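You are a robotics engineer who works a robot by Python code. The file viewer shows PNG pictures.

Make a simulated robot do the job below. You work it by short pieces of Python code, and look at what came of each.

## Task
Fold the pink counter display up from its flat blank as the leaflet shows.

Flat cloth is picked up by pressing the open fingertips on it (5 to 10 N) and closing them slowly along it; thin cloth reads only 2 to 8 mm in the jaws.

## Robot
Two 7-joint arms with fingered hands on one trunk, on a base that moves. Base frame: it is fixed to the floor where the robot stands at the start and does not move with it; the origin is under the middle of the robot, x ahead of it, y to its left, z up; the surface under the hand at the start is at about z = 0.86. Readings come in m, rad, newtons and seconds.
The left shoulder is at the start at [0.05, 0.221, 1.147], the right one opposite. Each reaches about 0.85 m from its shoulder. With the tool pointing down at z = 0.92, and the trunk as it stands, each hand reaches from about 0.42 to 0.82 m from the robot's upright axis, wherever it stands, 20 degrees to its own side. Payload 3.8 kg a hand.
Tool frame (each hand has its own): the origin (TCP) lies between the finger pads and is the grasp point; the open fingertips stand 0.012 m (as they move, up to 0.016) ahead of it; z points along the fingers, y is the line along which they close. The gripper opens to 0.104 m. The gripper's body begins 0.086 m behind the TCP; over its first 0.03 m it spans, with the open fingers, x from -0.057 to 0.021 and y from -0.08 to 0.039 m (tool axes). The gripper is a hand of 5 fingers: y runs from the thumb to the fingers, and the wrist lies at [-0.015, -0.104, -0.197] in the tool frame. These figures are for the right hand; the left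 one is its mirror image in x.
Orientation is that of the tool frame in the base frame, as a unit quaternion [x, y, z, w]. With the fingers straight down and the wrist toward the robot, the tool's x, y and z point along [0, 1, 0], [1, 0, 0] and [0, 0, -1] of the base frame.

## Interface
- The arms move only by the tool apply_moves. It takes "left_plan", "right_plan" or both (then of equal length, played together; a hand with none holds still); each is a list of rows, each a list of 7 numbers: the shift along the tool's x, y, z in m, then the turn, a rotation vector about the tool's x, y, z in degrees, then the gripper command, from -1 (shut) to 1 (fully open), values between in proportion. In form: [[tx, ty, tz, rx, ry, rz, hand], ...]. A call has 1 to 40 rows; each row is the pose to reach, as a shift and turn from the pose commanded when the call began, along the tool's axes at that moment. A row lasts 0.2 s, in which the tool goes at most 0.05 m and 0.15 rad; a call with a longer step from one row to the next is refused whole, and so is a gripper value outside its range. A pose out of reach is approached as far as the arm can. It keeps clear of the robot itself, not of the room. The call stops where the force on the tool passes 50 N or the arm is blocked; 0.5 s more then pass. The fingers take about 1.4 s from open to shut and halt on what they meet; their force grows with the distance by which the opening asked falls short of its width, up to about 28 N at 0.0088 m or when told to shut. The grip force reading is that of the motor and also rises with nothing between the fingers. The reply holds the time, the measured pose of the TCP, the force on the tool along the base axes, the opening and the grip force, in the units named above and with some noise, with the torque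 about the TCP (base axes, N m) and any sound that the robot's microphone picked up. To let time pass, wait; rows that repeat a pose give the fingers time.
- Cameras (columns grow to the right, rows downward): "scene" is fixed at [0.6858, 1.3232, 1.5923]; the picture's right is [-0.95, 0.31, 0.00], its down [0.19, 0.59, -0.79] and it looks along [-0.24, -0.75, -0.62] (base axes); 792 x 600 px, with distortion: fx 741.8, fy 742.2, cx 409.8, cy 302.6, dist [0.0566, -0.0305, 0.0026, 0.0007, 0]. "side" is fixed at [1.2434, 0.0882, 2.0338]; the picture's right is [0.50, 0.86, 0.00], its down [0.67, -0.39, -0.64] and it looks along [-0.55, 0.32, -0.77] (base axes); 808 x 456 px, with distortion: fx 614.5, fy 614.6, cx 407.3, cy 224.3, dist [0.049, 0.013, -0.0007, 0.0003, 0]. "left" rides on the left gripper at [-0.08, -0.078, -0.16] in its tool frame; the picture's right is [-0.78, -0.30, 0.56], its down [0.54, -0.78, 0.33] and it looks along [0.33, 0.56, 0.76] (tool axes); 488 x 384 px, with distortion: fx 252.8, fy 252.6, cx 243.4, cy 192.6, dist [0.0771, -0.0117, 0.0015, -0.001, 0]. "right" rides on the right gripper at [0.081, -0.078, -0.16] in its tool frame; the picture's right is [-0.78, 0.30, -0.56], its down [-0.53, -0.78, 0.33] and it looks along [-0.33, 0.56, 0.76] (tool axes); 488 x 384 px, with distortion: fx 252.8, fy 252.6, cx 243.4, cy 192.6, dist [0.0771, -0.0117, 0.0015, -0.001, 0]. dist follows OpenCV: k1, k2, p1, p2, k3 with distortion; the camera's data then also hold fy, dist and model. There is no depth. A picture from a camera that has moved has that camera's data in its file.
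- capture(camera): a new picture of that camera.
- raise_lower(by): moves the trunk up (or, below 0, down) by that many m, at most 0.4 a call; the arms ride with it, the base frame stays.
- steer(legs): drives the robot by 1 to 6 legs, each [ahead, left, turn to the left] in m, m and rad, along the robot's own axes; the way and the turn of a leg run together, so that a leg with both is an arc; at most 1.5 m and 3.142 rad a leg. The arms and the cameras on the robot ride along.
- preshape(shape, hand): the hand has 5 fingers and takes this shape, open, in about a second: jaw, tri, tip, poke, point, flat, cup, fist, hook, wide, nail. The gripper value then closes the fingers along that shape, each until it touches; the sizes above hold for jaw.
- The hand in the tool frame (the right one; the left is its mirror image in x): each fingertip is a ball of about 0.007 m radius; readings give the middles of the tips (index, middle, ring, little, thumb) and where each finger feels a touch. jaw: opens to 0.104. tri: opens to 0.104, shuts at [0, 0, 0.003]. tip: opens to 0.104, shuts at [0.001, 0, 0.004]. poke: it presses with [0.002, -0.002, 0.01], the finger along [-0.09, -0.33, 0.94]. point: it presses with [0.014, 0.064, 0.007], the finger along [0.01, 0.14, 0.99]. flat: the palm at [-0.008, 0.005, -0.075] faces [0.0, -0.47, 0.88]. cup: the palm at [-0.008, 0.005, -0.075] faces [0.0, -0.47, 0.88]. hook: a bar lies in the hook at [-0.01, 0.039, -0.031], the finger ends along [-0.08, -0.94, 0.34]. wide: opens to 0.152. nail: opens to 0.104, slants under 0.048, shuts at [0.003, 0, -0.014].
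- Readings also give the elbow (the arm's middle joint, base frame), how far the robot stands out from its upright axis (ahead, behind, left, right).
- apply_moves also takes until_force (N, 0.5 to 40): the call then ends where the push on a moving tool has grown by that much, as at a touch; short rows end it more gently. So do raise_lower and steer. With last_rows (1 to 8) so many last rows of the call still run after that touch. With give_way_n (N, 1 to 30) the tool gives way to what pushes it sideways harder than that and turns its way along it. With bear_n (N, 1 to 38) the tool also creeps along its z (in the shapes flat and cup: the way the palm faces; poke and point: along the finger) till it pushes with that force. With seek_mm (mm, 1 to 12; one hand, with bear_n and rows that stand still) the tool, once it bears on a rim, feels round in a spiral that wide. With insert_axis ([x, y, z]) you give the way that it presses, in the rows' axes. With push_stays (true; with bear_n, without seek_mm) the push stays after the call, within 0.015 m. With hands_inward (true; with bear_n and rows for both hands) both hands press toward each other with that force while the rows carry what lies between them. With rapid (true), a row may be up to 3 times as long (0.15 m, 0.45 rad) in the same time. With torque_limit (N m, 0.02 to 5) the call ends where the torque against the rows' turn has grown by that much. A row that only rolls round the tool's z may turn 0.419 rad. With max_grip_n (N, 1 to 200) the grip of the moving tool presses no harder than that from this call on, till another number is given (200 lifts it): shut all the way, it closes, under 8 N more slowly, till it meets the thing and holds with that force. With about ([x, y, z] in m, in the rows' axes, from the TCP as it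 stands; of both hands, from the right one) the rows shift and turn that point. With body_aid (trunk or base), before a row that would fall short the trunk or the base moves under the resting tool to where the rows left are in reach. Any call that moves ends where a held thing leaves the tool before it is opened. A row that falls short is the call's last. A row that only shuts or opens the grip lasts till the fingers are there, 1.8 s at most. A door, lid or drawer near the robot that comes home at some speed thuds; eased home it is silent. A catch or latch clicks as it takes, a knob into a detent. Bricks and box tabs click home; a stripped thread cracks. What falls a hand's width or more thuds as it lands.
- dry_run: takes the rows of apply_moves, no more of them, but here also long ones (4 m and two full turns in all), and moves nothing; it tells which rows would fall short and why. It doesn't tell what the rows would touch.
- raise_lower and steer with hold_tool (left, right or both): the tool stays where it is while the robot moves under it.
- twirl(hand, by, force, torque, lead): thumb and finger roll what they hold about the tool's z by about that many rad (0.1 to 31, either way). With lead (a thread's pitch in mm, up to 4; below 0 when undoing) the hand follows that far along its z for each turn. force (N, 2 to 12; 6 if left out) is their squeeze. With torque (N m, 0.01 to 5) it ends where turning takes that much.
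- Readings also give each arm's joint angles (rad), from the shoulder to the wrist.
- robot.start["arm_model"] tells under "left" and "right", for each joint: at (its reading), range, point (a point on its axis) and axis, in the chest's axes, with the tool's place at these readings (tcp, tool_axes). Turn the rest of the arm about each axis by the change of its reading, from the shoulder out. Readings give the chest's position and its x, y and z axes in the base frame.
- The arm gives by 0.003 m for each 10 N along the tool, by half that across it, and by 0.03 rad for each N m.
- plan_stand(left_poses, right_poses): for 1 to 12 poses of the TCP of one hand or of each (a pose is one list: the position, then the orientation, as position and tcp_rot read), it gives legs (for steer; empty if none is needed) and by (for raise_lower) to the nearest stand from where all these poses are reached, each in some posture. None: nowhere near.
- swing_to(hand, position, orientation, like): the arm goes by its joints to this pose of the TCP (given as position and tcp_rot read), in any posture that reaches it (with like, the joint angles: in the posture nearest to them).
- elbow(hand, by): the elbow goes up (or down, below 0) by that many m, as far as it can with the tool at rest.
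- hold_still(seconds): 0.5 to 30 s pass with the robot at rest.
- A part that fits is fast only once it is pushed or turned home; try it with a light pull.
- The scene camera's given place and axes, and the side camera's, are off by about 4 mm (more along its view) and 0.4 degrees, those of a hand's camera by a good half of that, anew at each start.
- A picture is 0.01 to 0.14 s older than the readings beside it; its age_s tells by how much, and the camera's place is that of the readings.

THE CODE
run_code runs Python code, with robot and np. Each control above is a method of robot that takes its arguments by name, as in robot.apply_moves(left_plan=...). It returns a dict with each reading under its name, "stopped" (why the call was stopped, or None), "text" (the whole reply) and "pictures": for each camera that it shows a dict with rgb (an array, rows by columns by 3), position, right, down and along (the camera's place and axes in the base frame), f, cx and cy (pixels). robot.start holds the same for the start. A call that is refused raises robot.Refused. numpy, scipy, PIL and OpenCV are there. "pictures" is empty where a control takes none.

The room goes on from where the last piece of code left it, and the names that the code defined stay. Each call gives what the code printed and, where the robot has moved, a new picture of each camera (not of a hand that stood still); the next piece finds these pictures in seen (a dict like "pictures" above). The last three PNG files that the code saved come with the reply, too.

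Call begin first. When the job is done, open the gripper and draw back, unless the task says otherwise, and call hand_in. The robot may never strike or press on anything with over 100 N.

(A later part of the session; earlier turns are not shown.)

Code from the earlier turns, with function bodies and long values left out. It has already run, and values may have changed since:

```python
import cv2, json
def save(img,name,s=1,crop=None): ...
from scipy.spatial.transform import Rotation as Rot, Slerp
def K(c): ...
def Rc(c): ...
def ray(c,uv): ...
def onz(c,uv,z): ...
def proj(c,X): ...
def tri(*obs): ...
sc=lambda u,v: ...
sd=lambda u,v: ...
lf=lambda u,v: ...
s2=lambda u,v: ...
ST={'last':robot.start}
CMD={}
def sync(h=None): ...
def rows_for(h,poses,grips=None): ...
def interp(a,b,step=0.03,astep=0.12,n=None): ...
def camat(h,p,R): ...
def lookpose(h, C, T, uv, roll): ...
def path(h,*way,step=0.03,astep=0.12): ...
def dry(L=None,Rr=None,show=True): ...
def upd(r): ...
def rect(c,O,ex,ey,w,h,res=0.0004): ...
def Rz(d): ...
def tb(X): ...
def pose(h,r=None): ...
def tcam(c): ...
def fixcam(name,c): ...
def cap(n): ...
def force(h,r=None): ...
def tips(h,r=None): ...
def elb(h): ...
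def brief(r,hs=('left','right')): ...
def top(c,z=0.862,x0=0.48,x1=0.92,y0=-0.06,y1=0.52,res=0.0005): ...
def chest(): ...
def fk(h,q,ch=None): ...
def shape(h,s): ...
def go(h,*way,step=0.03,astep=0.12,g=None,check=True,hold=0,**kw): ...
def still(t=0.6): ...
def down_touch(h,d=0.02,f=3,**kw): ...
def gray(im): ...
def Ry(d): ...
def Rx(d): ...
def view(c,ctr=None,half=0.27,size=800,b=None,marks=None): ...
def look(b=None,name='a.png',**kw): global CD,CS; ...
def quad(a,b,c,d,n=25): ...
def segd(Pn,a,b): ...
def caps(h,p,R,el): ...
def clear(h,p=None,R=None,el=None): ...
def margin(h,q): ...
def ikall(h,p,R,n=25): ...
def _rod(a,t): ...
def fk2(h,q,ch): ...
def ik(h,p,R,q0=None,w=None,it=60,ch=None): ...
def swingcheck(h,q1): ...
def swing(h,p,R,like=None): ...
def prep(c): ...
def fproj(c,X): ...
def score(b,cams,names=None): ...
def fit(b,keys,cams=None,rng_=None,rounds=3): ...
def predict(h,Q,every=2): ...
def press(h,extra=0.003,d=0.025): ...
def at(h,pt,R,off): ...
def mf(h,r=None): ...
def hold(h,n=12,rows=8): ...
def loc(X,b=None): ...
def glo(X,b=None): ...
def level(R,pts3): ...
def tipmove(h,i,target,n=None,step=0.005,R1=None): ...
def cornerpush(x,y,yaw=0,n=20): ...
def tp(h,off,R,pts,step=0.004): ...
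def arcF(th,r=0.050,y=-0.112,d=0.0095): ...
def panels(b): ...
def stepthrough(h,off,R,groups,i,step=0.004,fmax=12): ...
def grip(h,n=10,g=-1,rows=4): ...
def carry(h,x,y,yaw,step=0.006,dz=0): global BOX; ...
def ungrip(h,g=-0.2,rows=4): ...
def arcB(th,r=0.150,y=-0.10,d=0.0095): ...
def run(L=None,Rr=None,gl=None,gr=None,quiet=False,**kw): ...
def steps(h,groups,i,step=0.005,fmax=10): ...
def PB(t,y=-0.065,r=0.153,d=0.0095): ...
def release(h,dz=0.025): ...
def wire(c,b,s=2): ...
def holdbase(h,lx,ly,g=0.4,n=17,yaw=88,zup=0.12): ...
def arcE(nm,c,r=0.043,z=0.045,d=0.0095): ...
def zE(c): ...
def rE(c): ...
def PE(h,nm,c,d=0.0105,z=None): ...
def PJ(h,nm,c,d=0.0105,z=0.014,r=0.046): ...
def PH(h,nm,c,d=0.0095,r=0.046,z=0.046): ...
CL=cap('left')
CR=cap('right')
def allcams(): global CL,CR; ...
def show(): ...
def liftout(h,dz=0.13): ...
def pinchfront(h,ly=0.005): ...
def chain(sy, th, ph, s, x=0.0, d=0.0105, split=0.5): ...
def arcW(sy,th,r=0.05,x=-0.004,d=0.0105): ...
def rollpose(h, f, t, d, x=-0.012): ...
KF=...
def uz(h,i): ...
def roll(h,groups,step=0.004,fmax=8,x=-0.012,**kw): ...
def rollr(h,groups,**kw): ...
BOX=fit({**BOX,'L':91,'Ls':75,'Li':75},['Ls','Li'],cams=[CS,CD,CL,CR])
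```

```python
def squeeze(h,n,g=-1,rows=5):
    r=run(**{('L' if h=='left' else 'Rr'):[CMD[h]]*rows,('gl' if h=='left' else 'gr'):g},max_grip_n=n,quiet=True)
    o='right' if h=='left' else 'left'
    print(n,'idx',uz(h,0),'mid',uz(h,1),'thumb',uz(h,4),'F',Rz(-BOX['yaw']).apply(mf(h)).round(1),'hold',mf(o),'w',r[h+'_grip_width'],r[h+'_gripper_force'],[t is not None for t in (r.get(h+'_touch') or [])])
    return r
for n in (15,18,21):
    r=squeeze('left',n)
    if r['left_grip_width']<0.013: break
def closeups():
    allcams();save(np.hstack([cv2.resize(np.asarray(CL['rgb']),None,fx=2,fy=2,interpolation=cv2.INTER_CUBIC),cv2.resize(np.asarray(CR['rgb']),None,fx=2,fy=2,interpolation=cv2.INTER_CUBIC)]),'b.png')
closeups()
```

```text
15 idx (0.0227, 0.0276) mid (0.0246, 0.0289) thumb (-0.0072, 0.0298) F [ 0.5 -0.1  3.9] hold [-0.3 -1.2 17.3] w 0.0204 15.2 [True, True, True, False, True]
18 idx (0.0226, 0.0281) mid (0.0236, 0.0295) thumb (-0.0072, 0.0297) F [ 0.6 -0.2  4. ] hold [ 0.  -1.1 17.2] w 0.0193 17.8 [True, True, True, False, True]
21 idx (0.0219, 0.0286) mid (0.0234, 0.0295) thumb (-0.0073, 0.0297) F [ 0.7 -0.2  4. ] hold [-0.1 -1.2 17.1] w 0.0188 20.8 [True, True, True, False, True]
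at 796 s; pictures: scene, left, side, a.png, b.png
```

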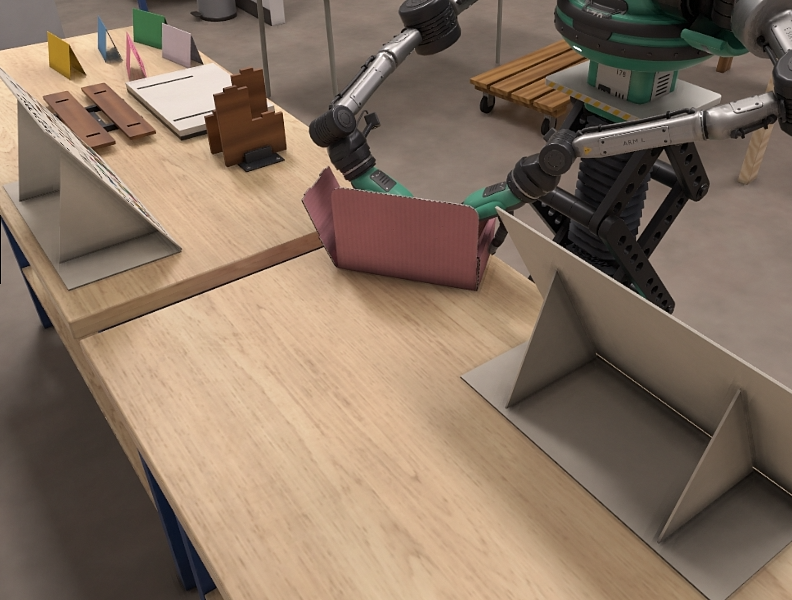

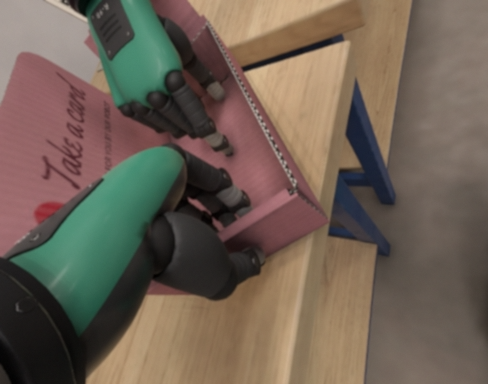

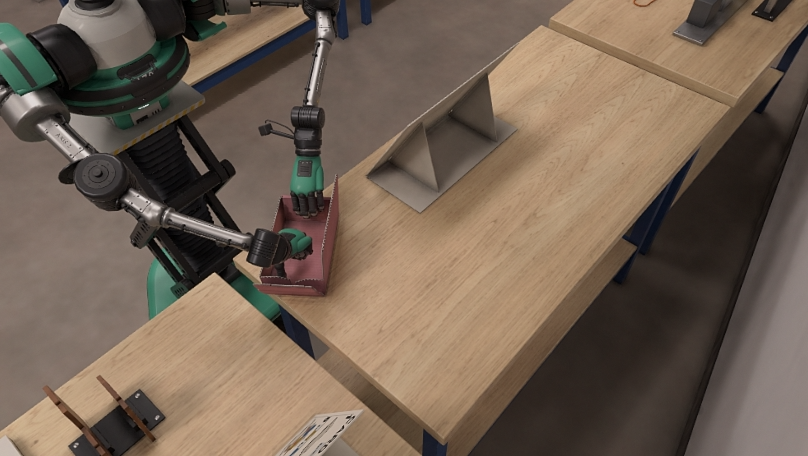

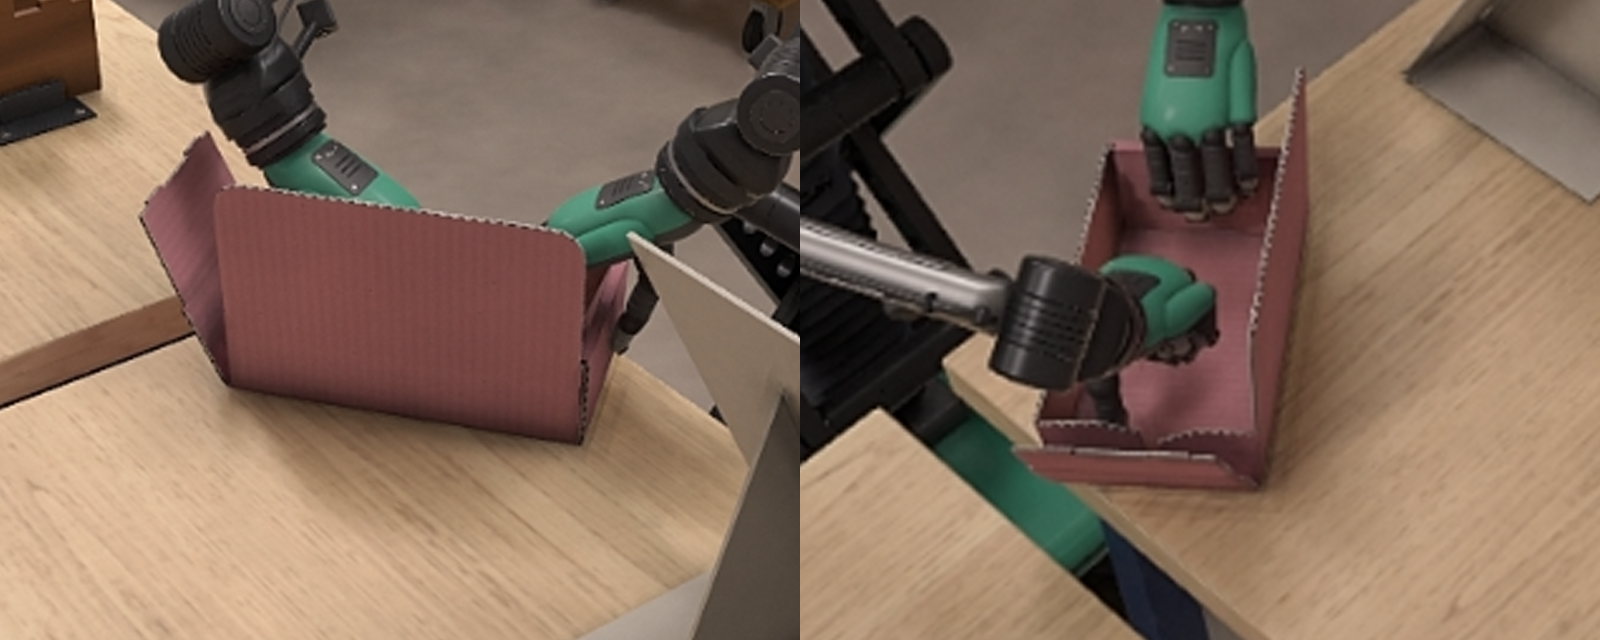

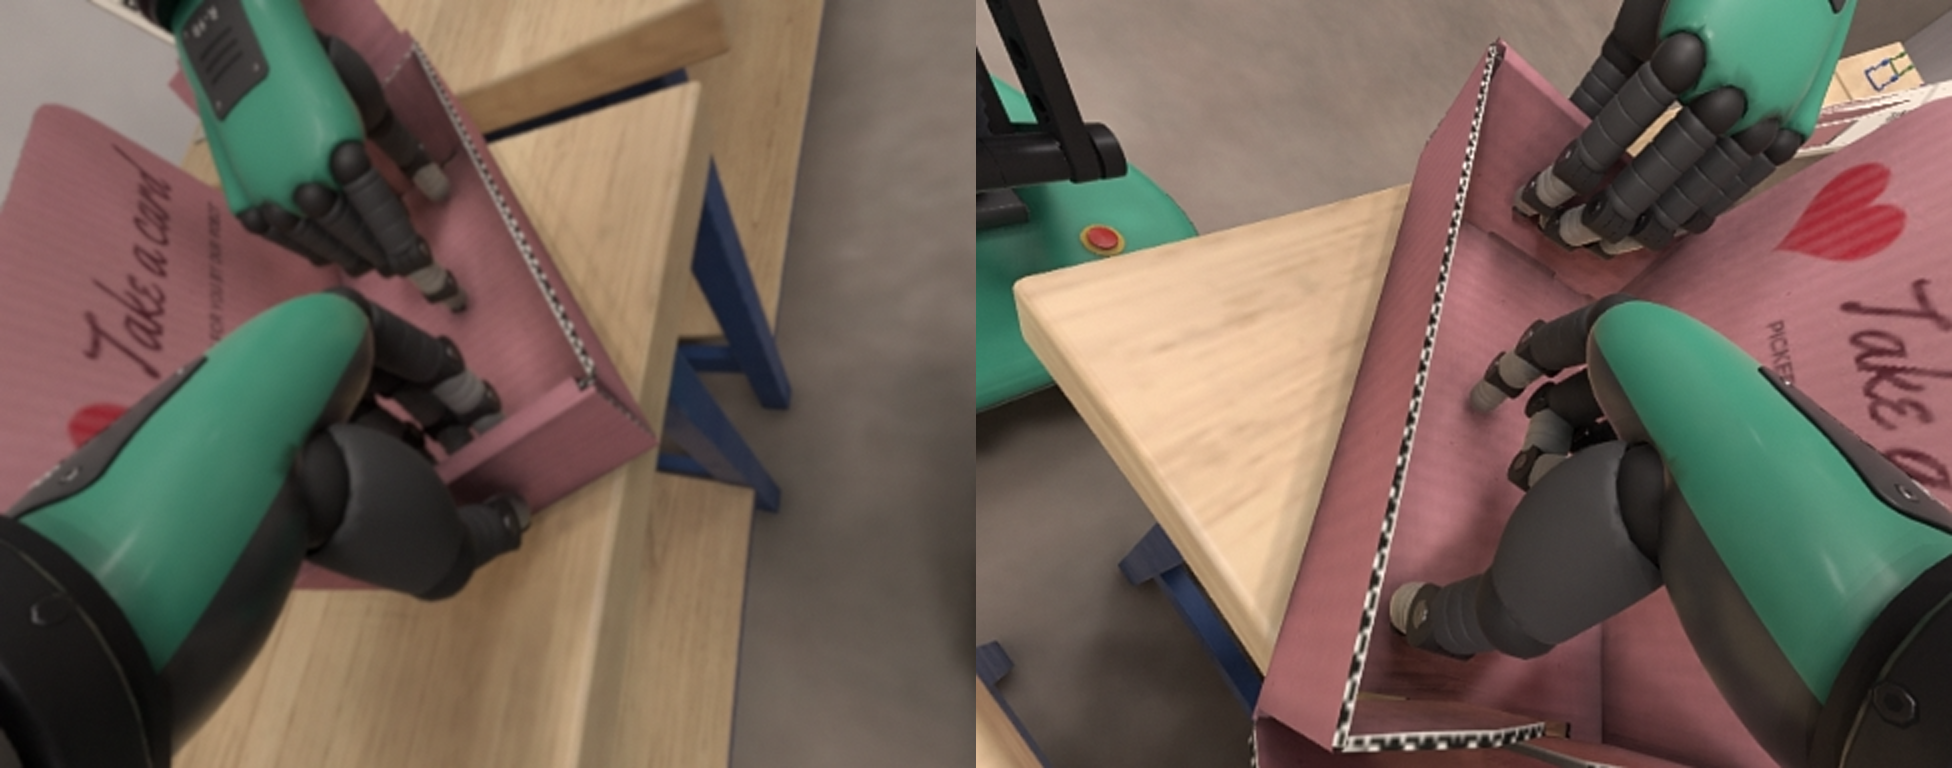

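```python
def zoom(c,ctr,half,size=900,b=None,gain=1.0):
    im=view(c,ctr,half,size,b=b)
    return np.clip(im.astype(float)*gain,0,255).astype(np.uint8)
def avgcap(n,k=4):
    cs=[cap(n) for _ in range(k)];c=dict(cs[-1]);c['rgb']=np.mean([np.asarray(x['rgb'],float) for x in cs],0).round().astype(np.uint8);return c
CR=avgcap('right');CD=avgcap('side');CL=avgcap('left');CS=avgcap('scene')
b2={**BOX,'L':91,'Ls':90,'Li':76}
ctr=glo([0,0.10,0.02])
save(np.hstack([zoom(CR,ctr,0.08,gain=1.5),zoom(CR,ctr,0.08,b=b2,gain=1.5)]),'a.png')
save(np.hstack([zoom(CD,ctr,0.10,gain=1.6),zoom(CD,ctr,0.10,b=b2,gain=1.6)]),'b.png')
save(np.hstack([zoom(CL,glo([-0.06,0.115,0.06]),0.04,gain=1.5),zoom(CS,glo([0.06,0.115,0.04]),0.07,gain=1.5)]),'c.png')
```

```text
at 796 s; pictures: a.png, b.png, c.png
```

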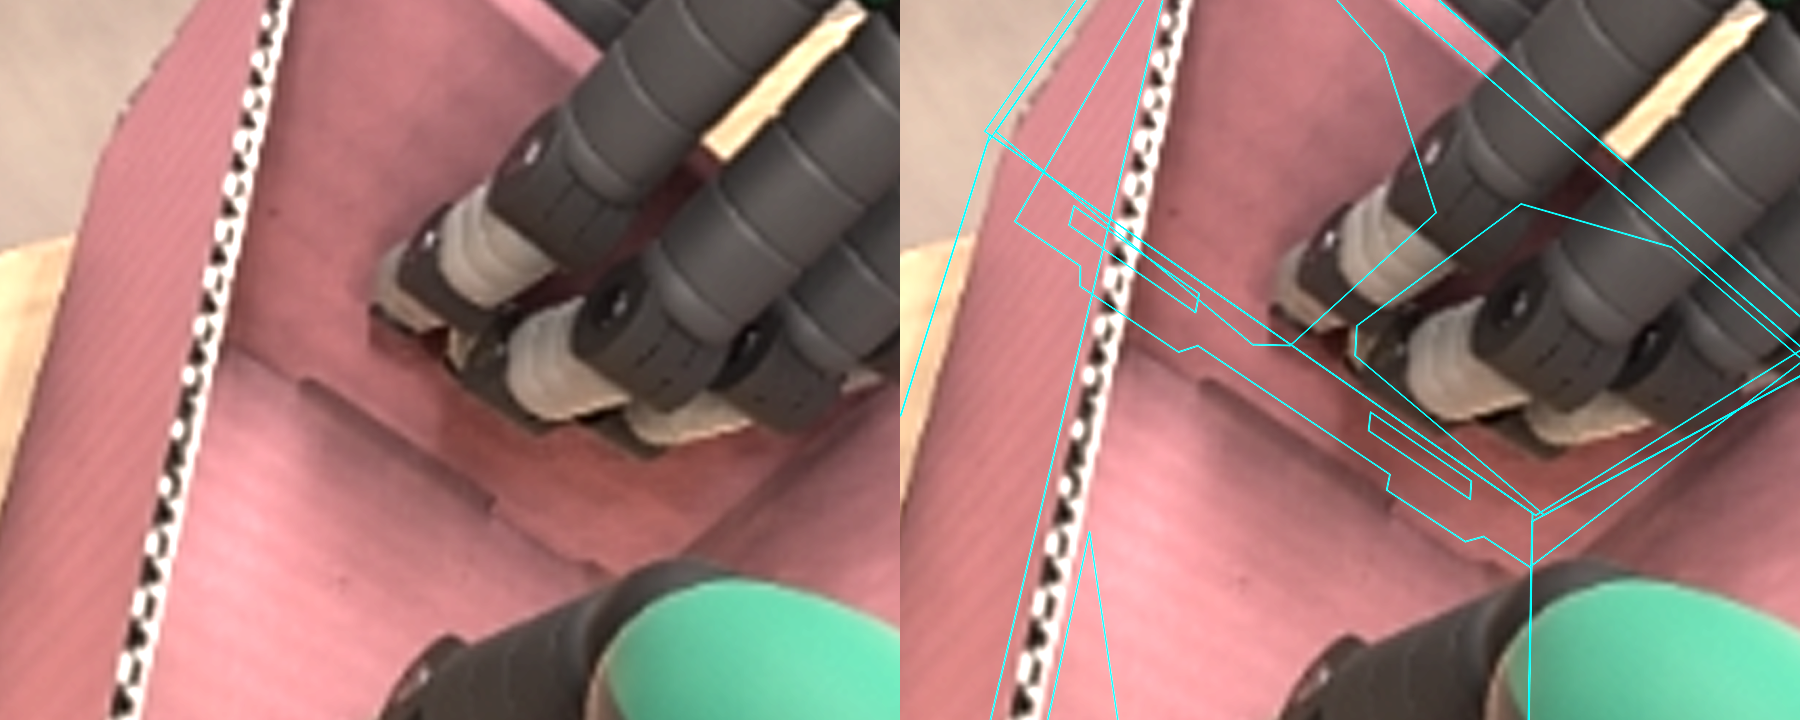

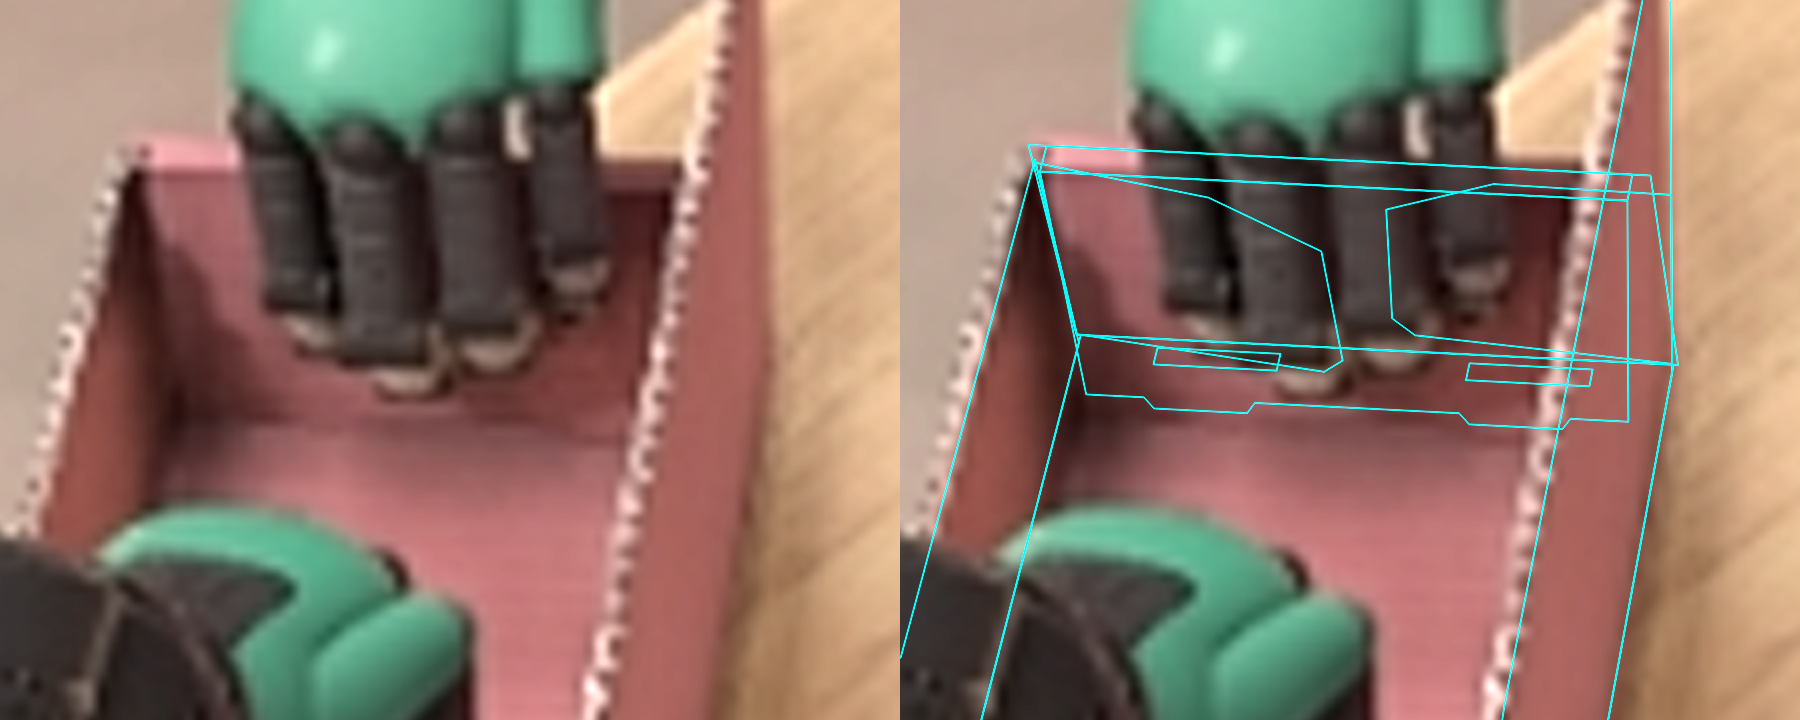

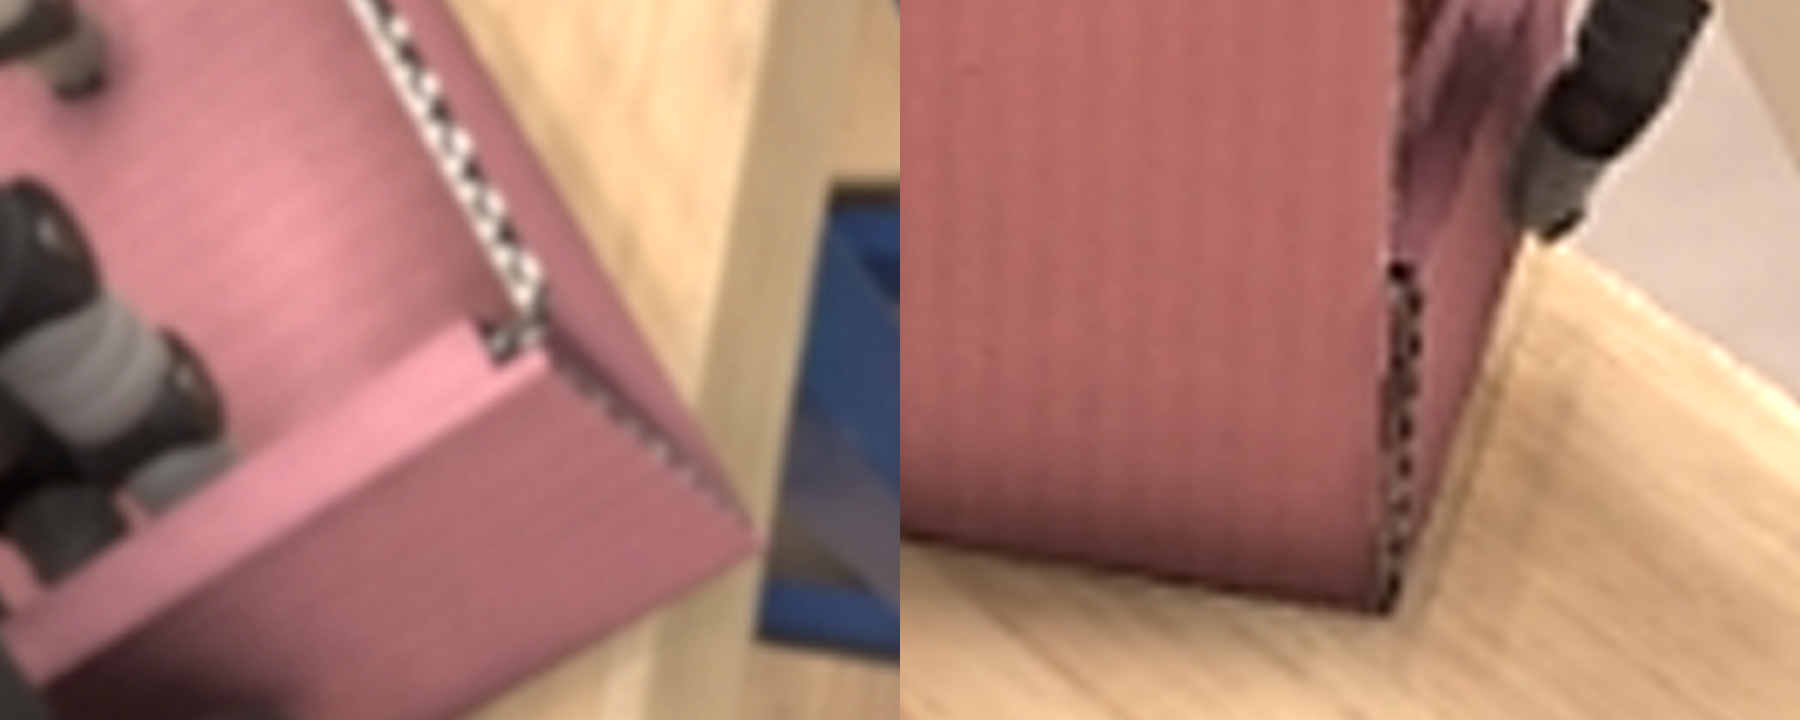

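```python
def rock(h,deg,dz=0,du=0,n=21,rows=3):
    sy=1 if h=='left' else -1
    p,R=CMD[h];c=tips(h)[4]
    ax=Rz(BOX['yaw']).apply([-sy,0,0])   # positive: fingers rise
    Rr_=Rot.from_rotvec(ax*np.radians(deg))
    P=(c+Rr_.apply(p-c)+[0,0,dz]+Rz(BOX['yaw']).apply([0,-sy*du,0]),Rr_*R)
    Q=interp(CMD[h],P,0.0015,0.03);Q+=[Q[-1]]*rows
    r=run(**{('L' if h=='left' else 'Rr'):Q},max_grip_n=n,quiet=True)
    o='right' if h=='left' else 'left'
    print(deg,dz,'idx',uz(h,0),'mid',uz(h,1),'thumb',uz(h,4),'F',Rz(-BOX['yaw']).apply(mf(h)).round(1),'hold',mf(o),'w',r[h+'_grip_width'],r[h+'_gripper_force'],[t is not None for t in (r.get(h+'_touch') or [])])
    return r
r=rock('left',3,0.0015)
if r['left_grip_width']>0.013: r=rock('left',3,0.001)
if r['left_grip_width']>0.013: r=rock('left',3,0.0)
closeups()
```

```text
3 0.0015 idx (0.0215, 0.0279) mid (0.0213, 0.0285) thumb (-0.007, 0.0285) F [0.9 1.5 1.3] hold [ 0.1 -1.2 17.1] w 0.0187 21.1 [True, True, True, False, True]
3 0.001 idx (0.019, 0.0302) mid (0.019, 0.0306) thumb (-0.008, 0.0291) F [-0.1  2.5  0. ] hold [-0.7 -1.5 17.4] w 0.0178 21.3 [True, True, True, False, True]
3 0.0 idx (0.0175, 0.0316) mid (0.0179, 0.031) thumb (-0.008, 0.0287) F [ 0.6  3.6 -0.1] hold [-0.3 -1.8 17.6] w 0.0175 20.9 [True, True, True, False, True]
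at 799 s; pictures: scene, left, side, a.png, b.png
```

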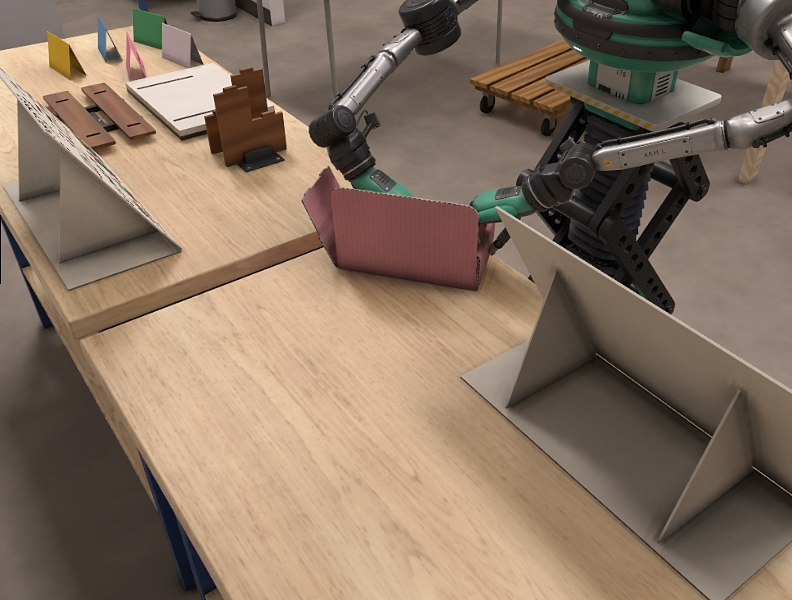

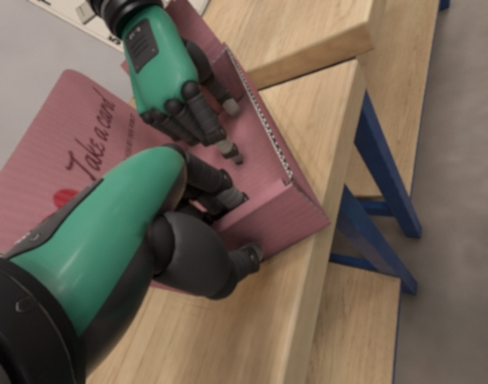

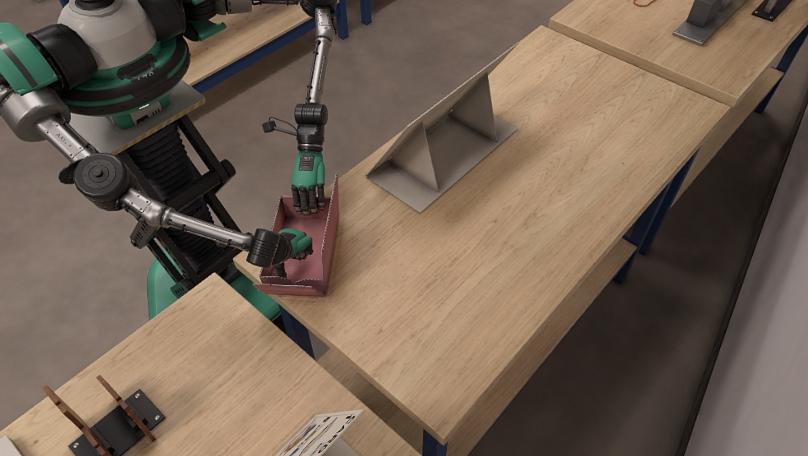

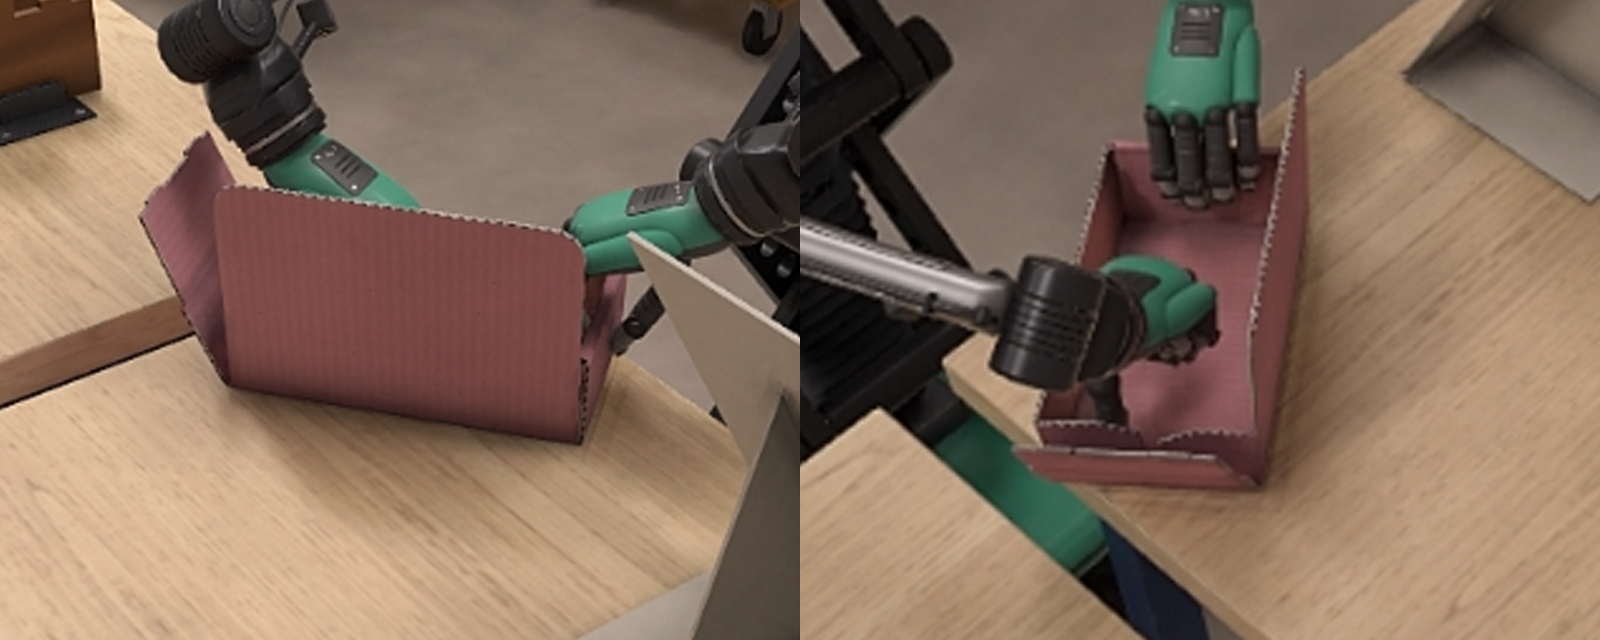

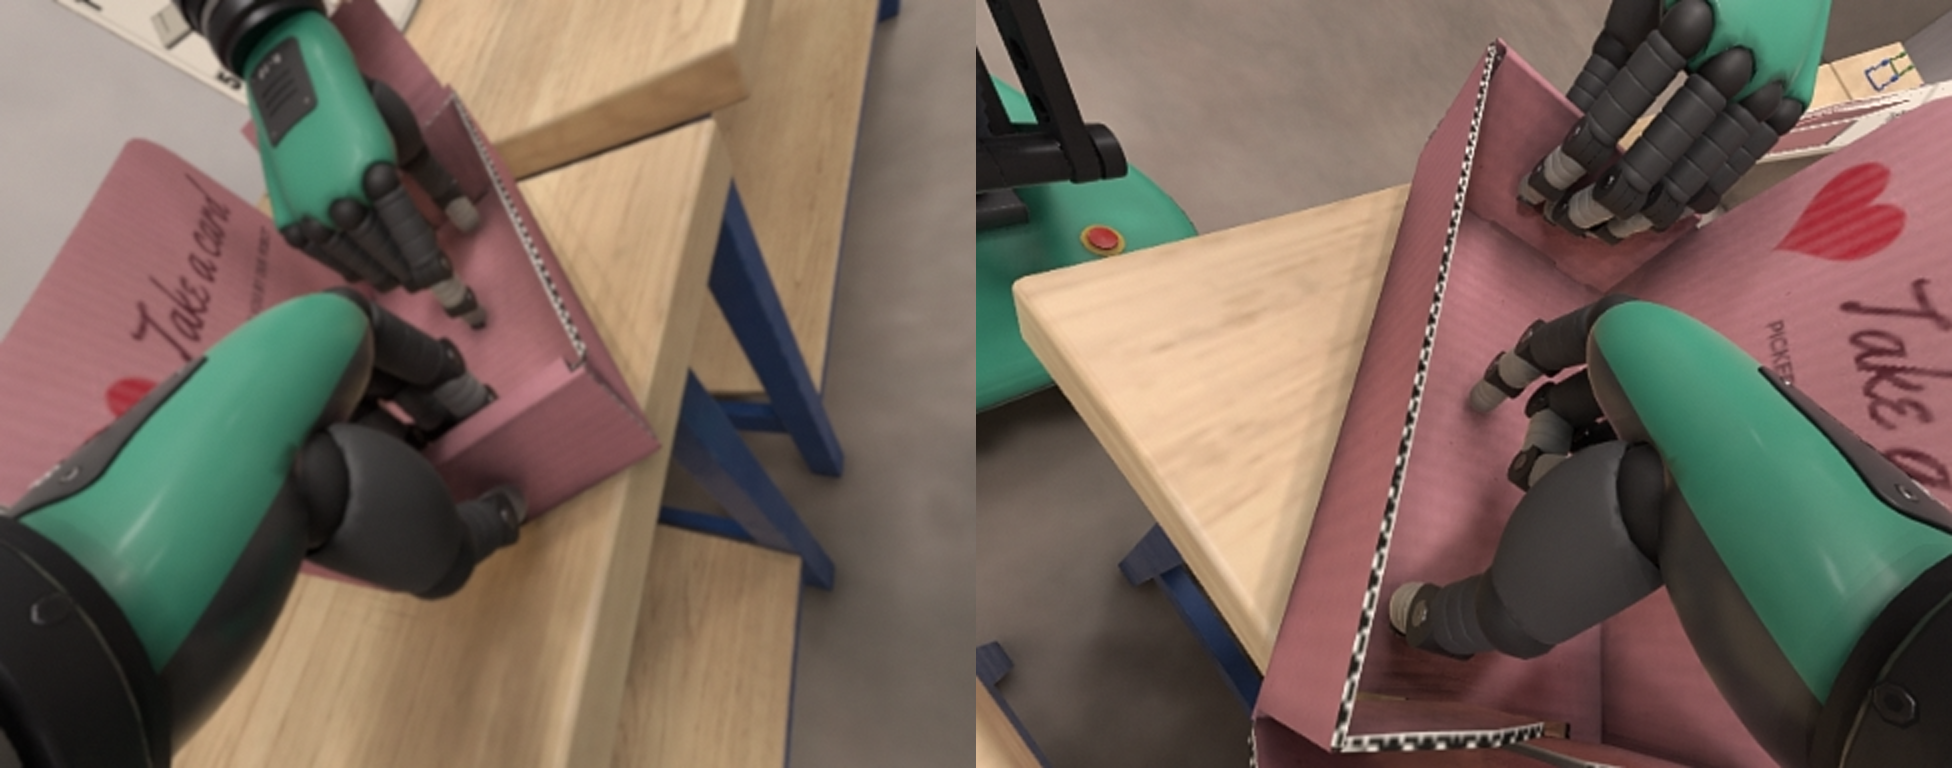

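```python
for a,dz,du in ((1,0.0005,-0.0012),(2,0.0005,-0.0008),(2,0.0005,-0.0005)):
    r=rock('left',a,dz,du)
    if 'click' in r['text'].lower(): print('CLICK');break
closeups()
```

```text
1 0.0005 idx (0.0156, 0.032) mid (0.0171, 0.0323) thumb (-0.0077, 0.0289) F [-0.2  2.9 -0.3] hold [-0.5 -1.6 17.3] w 0.0144 21.4 [True, True, True, False, True]
2 0.0005 idx (0.0109, 0.0313) mid (0.0124, 0.0318) thumb (-0.0083, 0.0283) F [ 0.4  2.8 -0.5] hold [-0.7 -1.8 18.2] w 0.0112 21.4 [True, True, True, True, True]
2 0.0005 idx (0.0116, 0.0331) mid (0.0116, 0.0327) thumb (-0.0079, 0.0292) F [ 0.2  0.7 -1.4] hold [-0.7 -1.6 18.2] w 0.0084 20.8 [True, True, True, True, True]
at 804 s; pictures: scene, left, side, a.png, b.png
```

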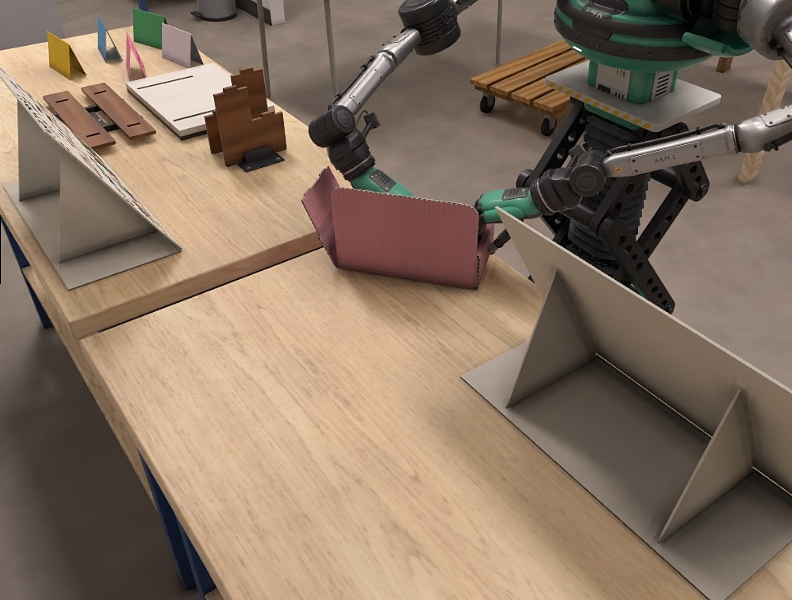

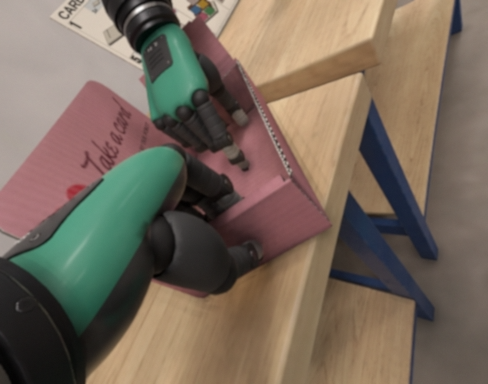

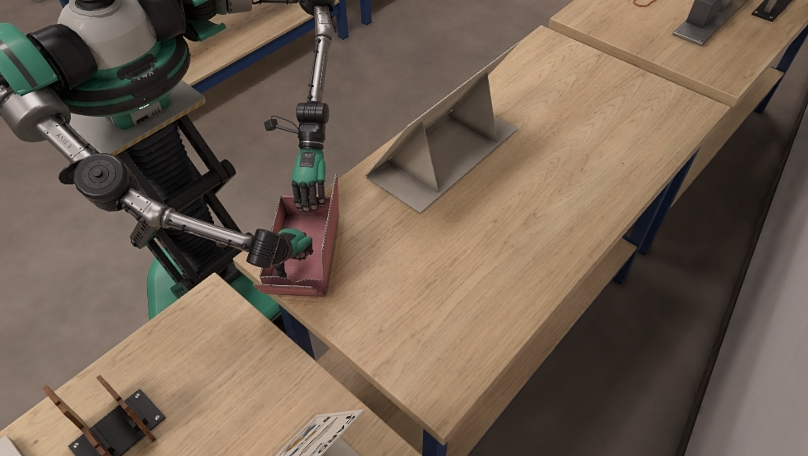

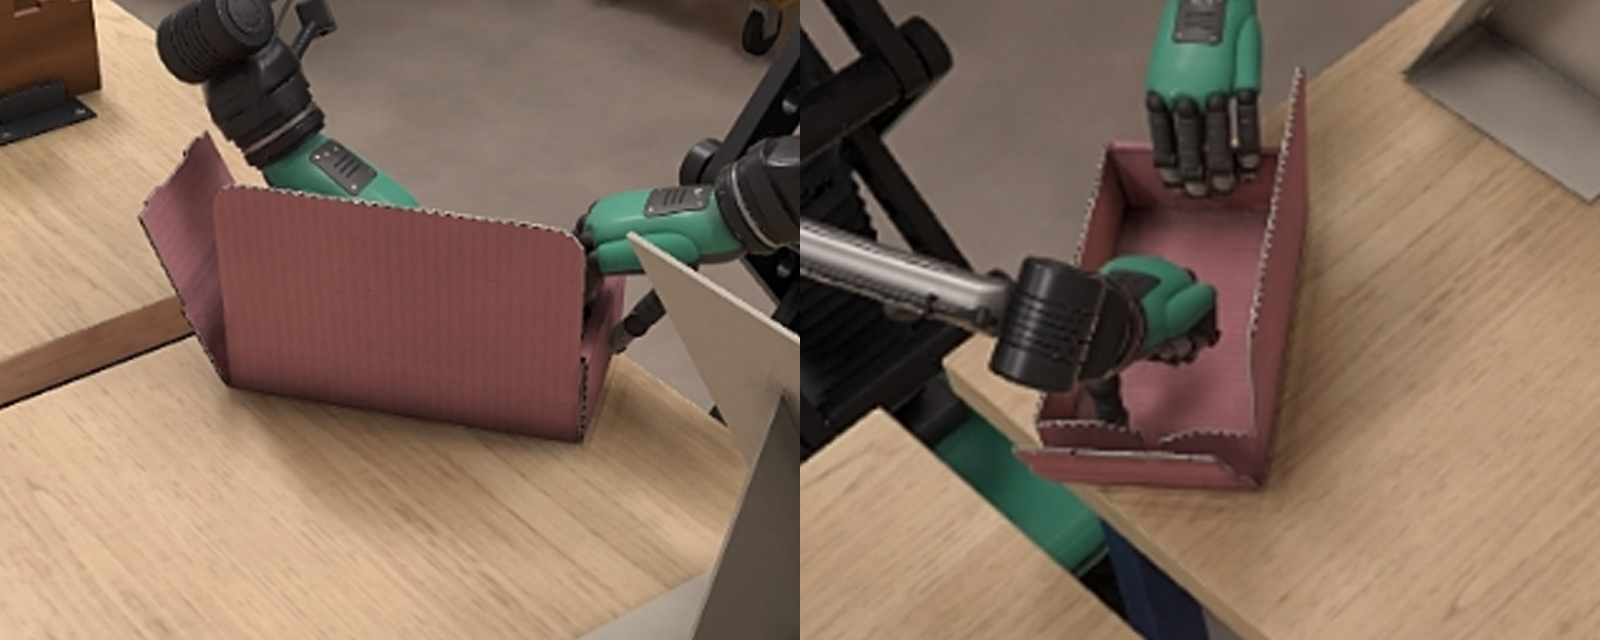

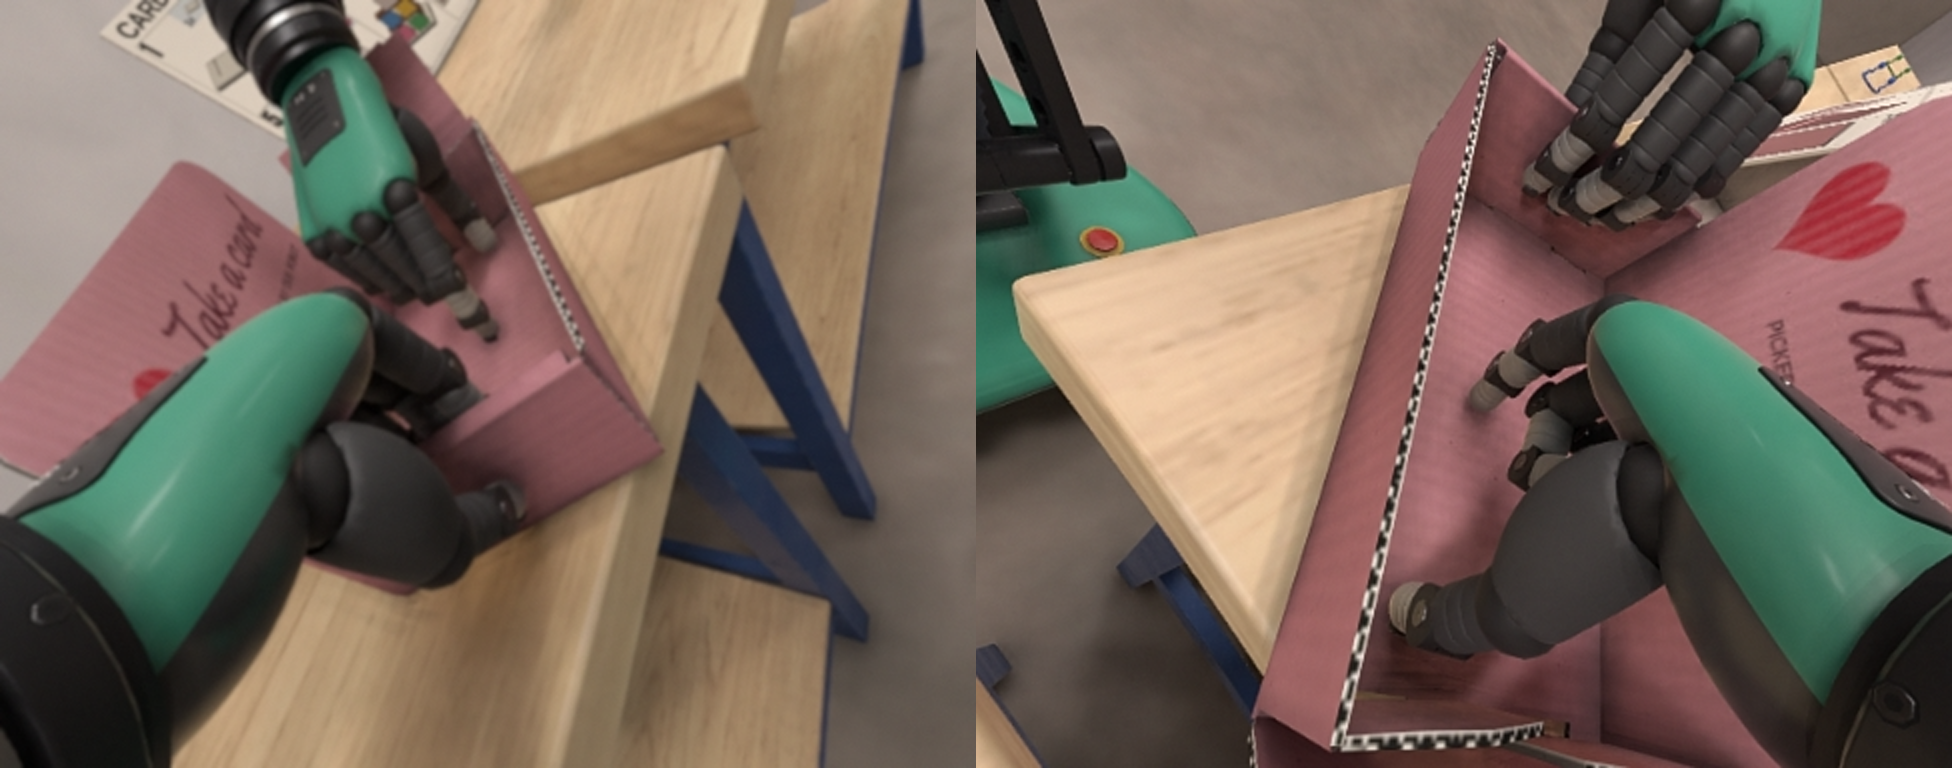

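```python
print(ST['last']['text'])
for a,dz,du in ((-4,-0.001,0),(-4,-0.001,0),(-4,-0.001,0)):
    r=rock('left',a,dz,du)
    if 'click' in r['text'].lower(): print('CLICK')
CR=avgcap('right');CD=avgcap('side')
b2={**BOX,'L':91,'Ls':90,'Li':90}
save(np.hstack([zoom(CR,ctr,0.08,gain=1.5),zoom(CD,ctr,0.10,gain=1.6)]),'a.png')
```

```text
clock: 803.7
left_position: [0.2451, 0.3704, 0.896]
left_tcp_rot: [0.877, 0.465, 0.056, 0.105]
left_wrist_force: [-0.4, 1.2, -3.5]
left_mean force: [-0.49, 0.54, -1.41]
left_torque: [-0.04, 0.12, -0.15]
left_grip_width: 0.0084
left_gripper_force: 20.8
left_shape: jaw
left_fingertips: [[-0.0062, 0.01, 0.0028], [0.0109, 0.0098, 0.0032], [0.0269, 0.0112, -0.0011], [0.0421, 0.0129, -0.0122], [0.0002, -0.0099, 0.002]]
left_touch: [[-0.0054, 0.0052, 0.0016], [0.011, 0.0053, 0.0021], [0.0274, 0.006, -0.0032], [0.0418, 0.0077, -0.013], [0.0001, -0.0054, 0.0025]]
left_joint angles: [1.372, 1.126, -1.869, 1.993, 1.136, -0.267, 0.12]
left_elbow: [-0.1225, 0.62, 1.2067]
right_position: [0.3756, 0.2727, 0.8738]
right_tcp_rot: [-0.388, 0.921, 0.003, 0.0]
right_wrist_force: [-1.0, -2.9, 18.4]
right_mean force: [-0.21, -1.73, 18.24]
right_still pressing with: 17
right_torque: [0.24, 0.42, 0.06]
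right_grip_width: 0.0714
right_gripper_force: 0.8
right_shape: tip
right_fingertips: [[0.0005, 0.0444, 0.004], [-0.0092, -0.0045, -0.0496], [-0.0254, -0.0075, -0.0571], [-0.0359, -0.0078, -0.0633], [-0.0003, -0.0442, 0.0028]]
right_touch: [[0.0042, 0.0481, 0.0104], -, -, -, [0.0042, -0.0486, 0.0106]]
right_joint angles: [1.241, 0.108, -1.353, 0.595, 1.88, -1.395, -1.696]
right_elbow: [0.22, 0.0, 1.1475]
left joints allow a turn about the tool's z of: [0.0, 0.0]
trunk travel left (down, up): [-0.325, 0.132]
robot x, y, heading: [-0.1318, 0.1177, 0.326]
stands out: [0.646, 0.39, 0.544, 0.346]
chest position: [-0.1498, 0.1091, 1.2537]
chest axes: [[0.947, 0.3178, -0.0462], [-0.3181, 0.9481, 0.0], [0.0438, 0.0147, 0.9989]]
-4 -0.001 idx (0.0112, 0.0319) mid (0.0118, 0.0316) thumb (-0.0079, 0.0293) F [-0.3  1.  -1.2] hold [-0.2 -1.3 16.6] w 0.0059 20.8 [True, True, True, True, True]
-4 -0.001 idx (0.0108, 0.0328) mid (0.0112, 0.0331) thumb (-0.0081, 0.0309) F [1.  2.6 0.1] hold [-0.2 -1.9 17.7] w 0.0057 20.9 [True, True, True, True, True]
-4 -0.001 idx (0.0111, 0.0318) mid (0.0115, 0.0323) thumb (-0.0065, 0.0308) F [-1.3  3.6 -0.1] hold [ 0.9 -1.6 16.6] w 0.0056 21.1 [True, True, True, False, True]
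at 808 s; pictures: scene, left, side, a.png
```

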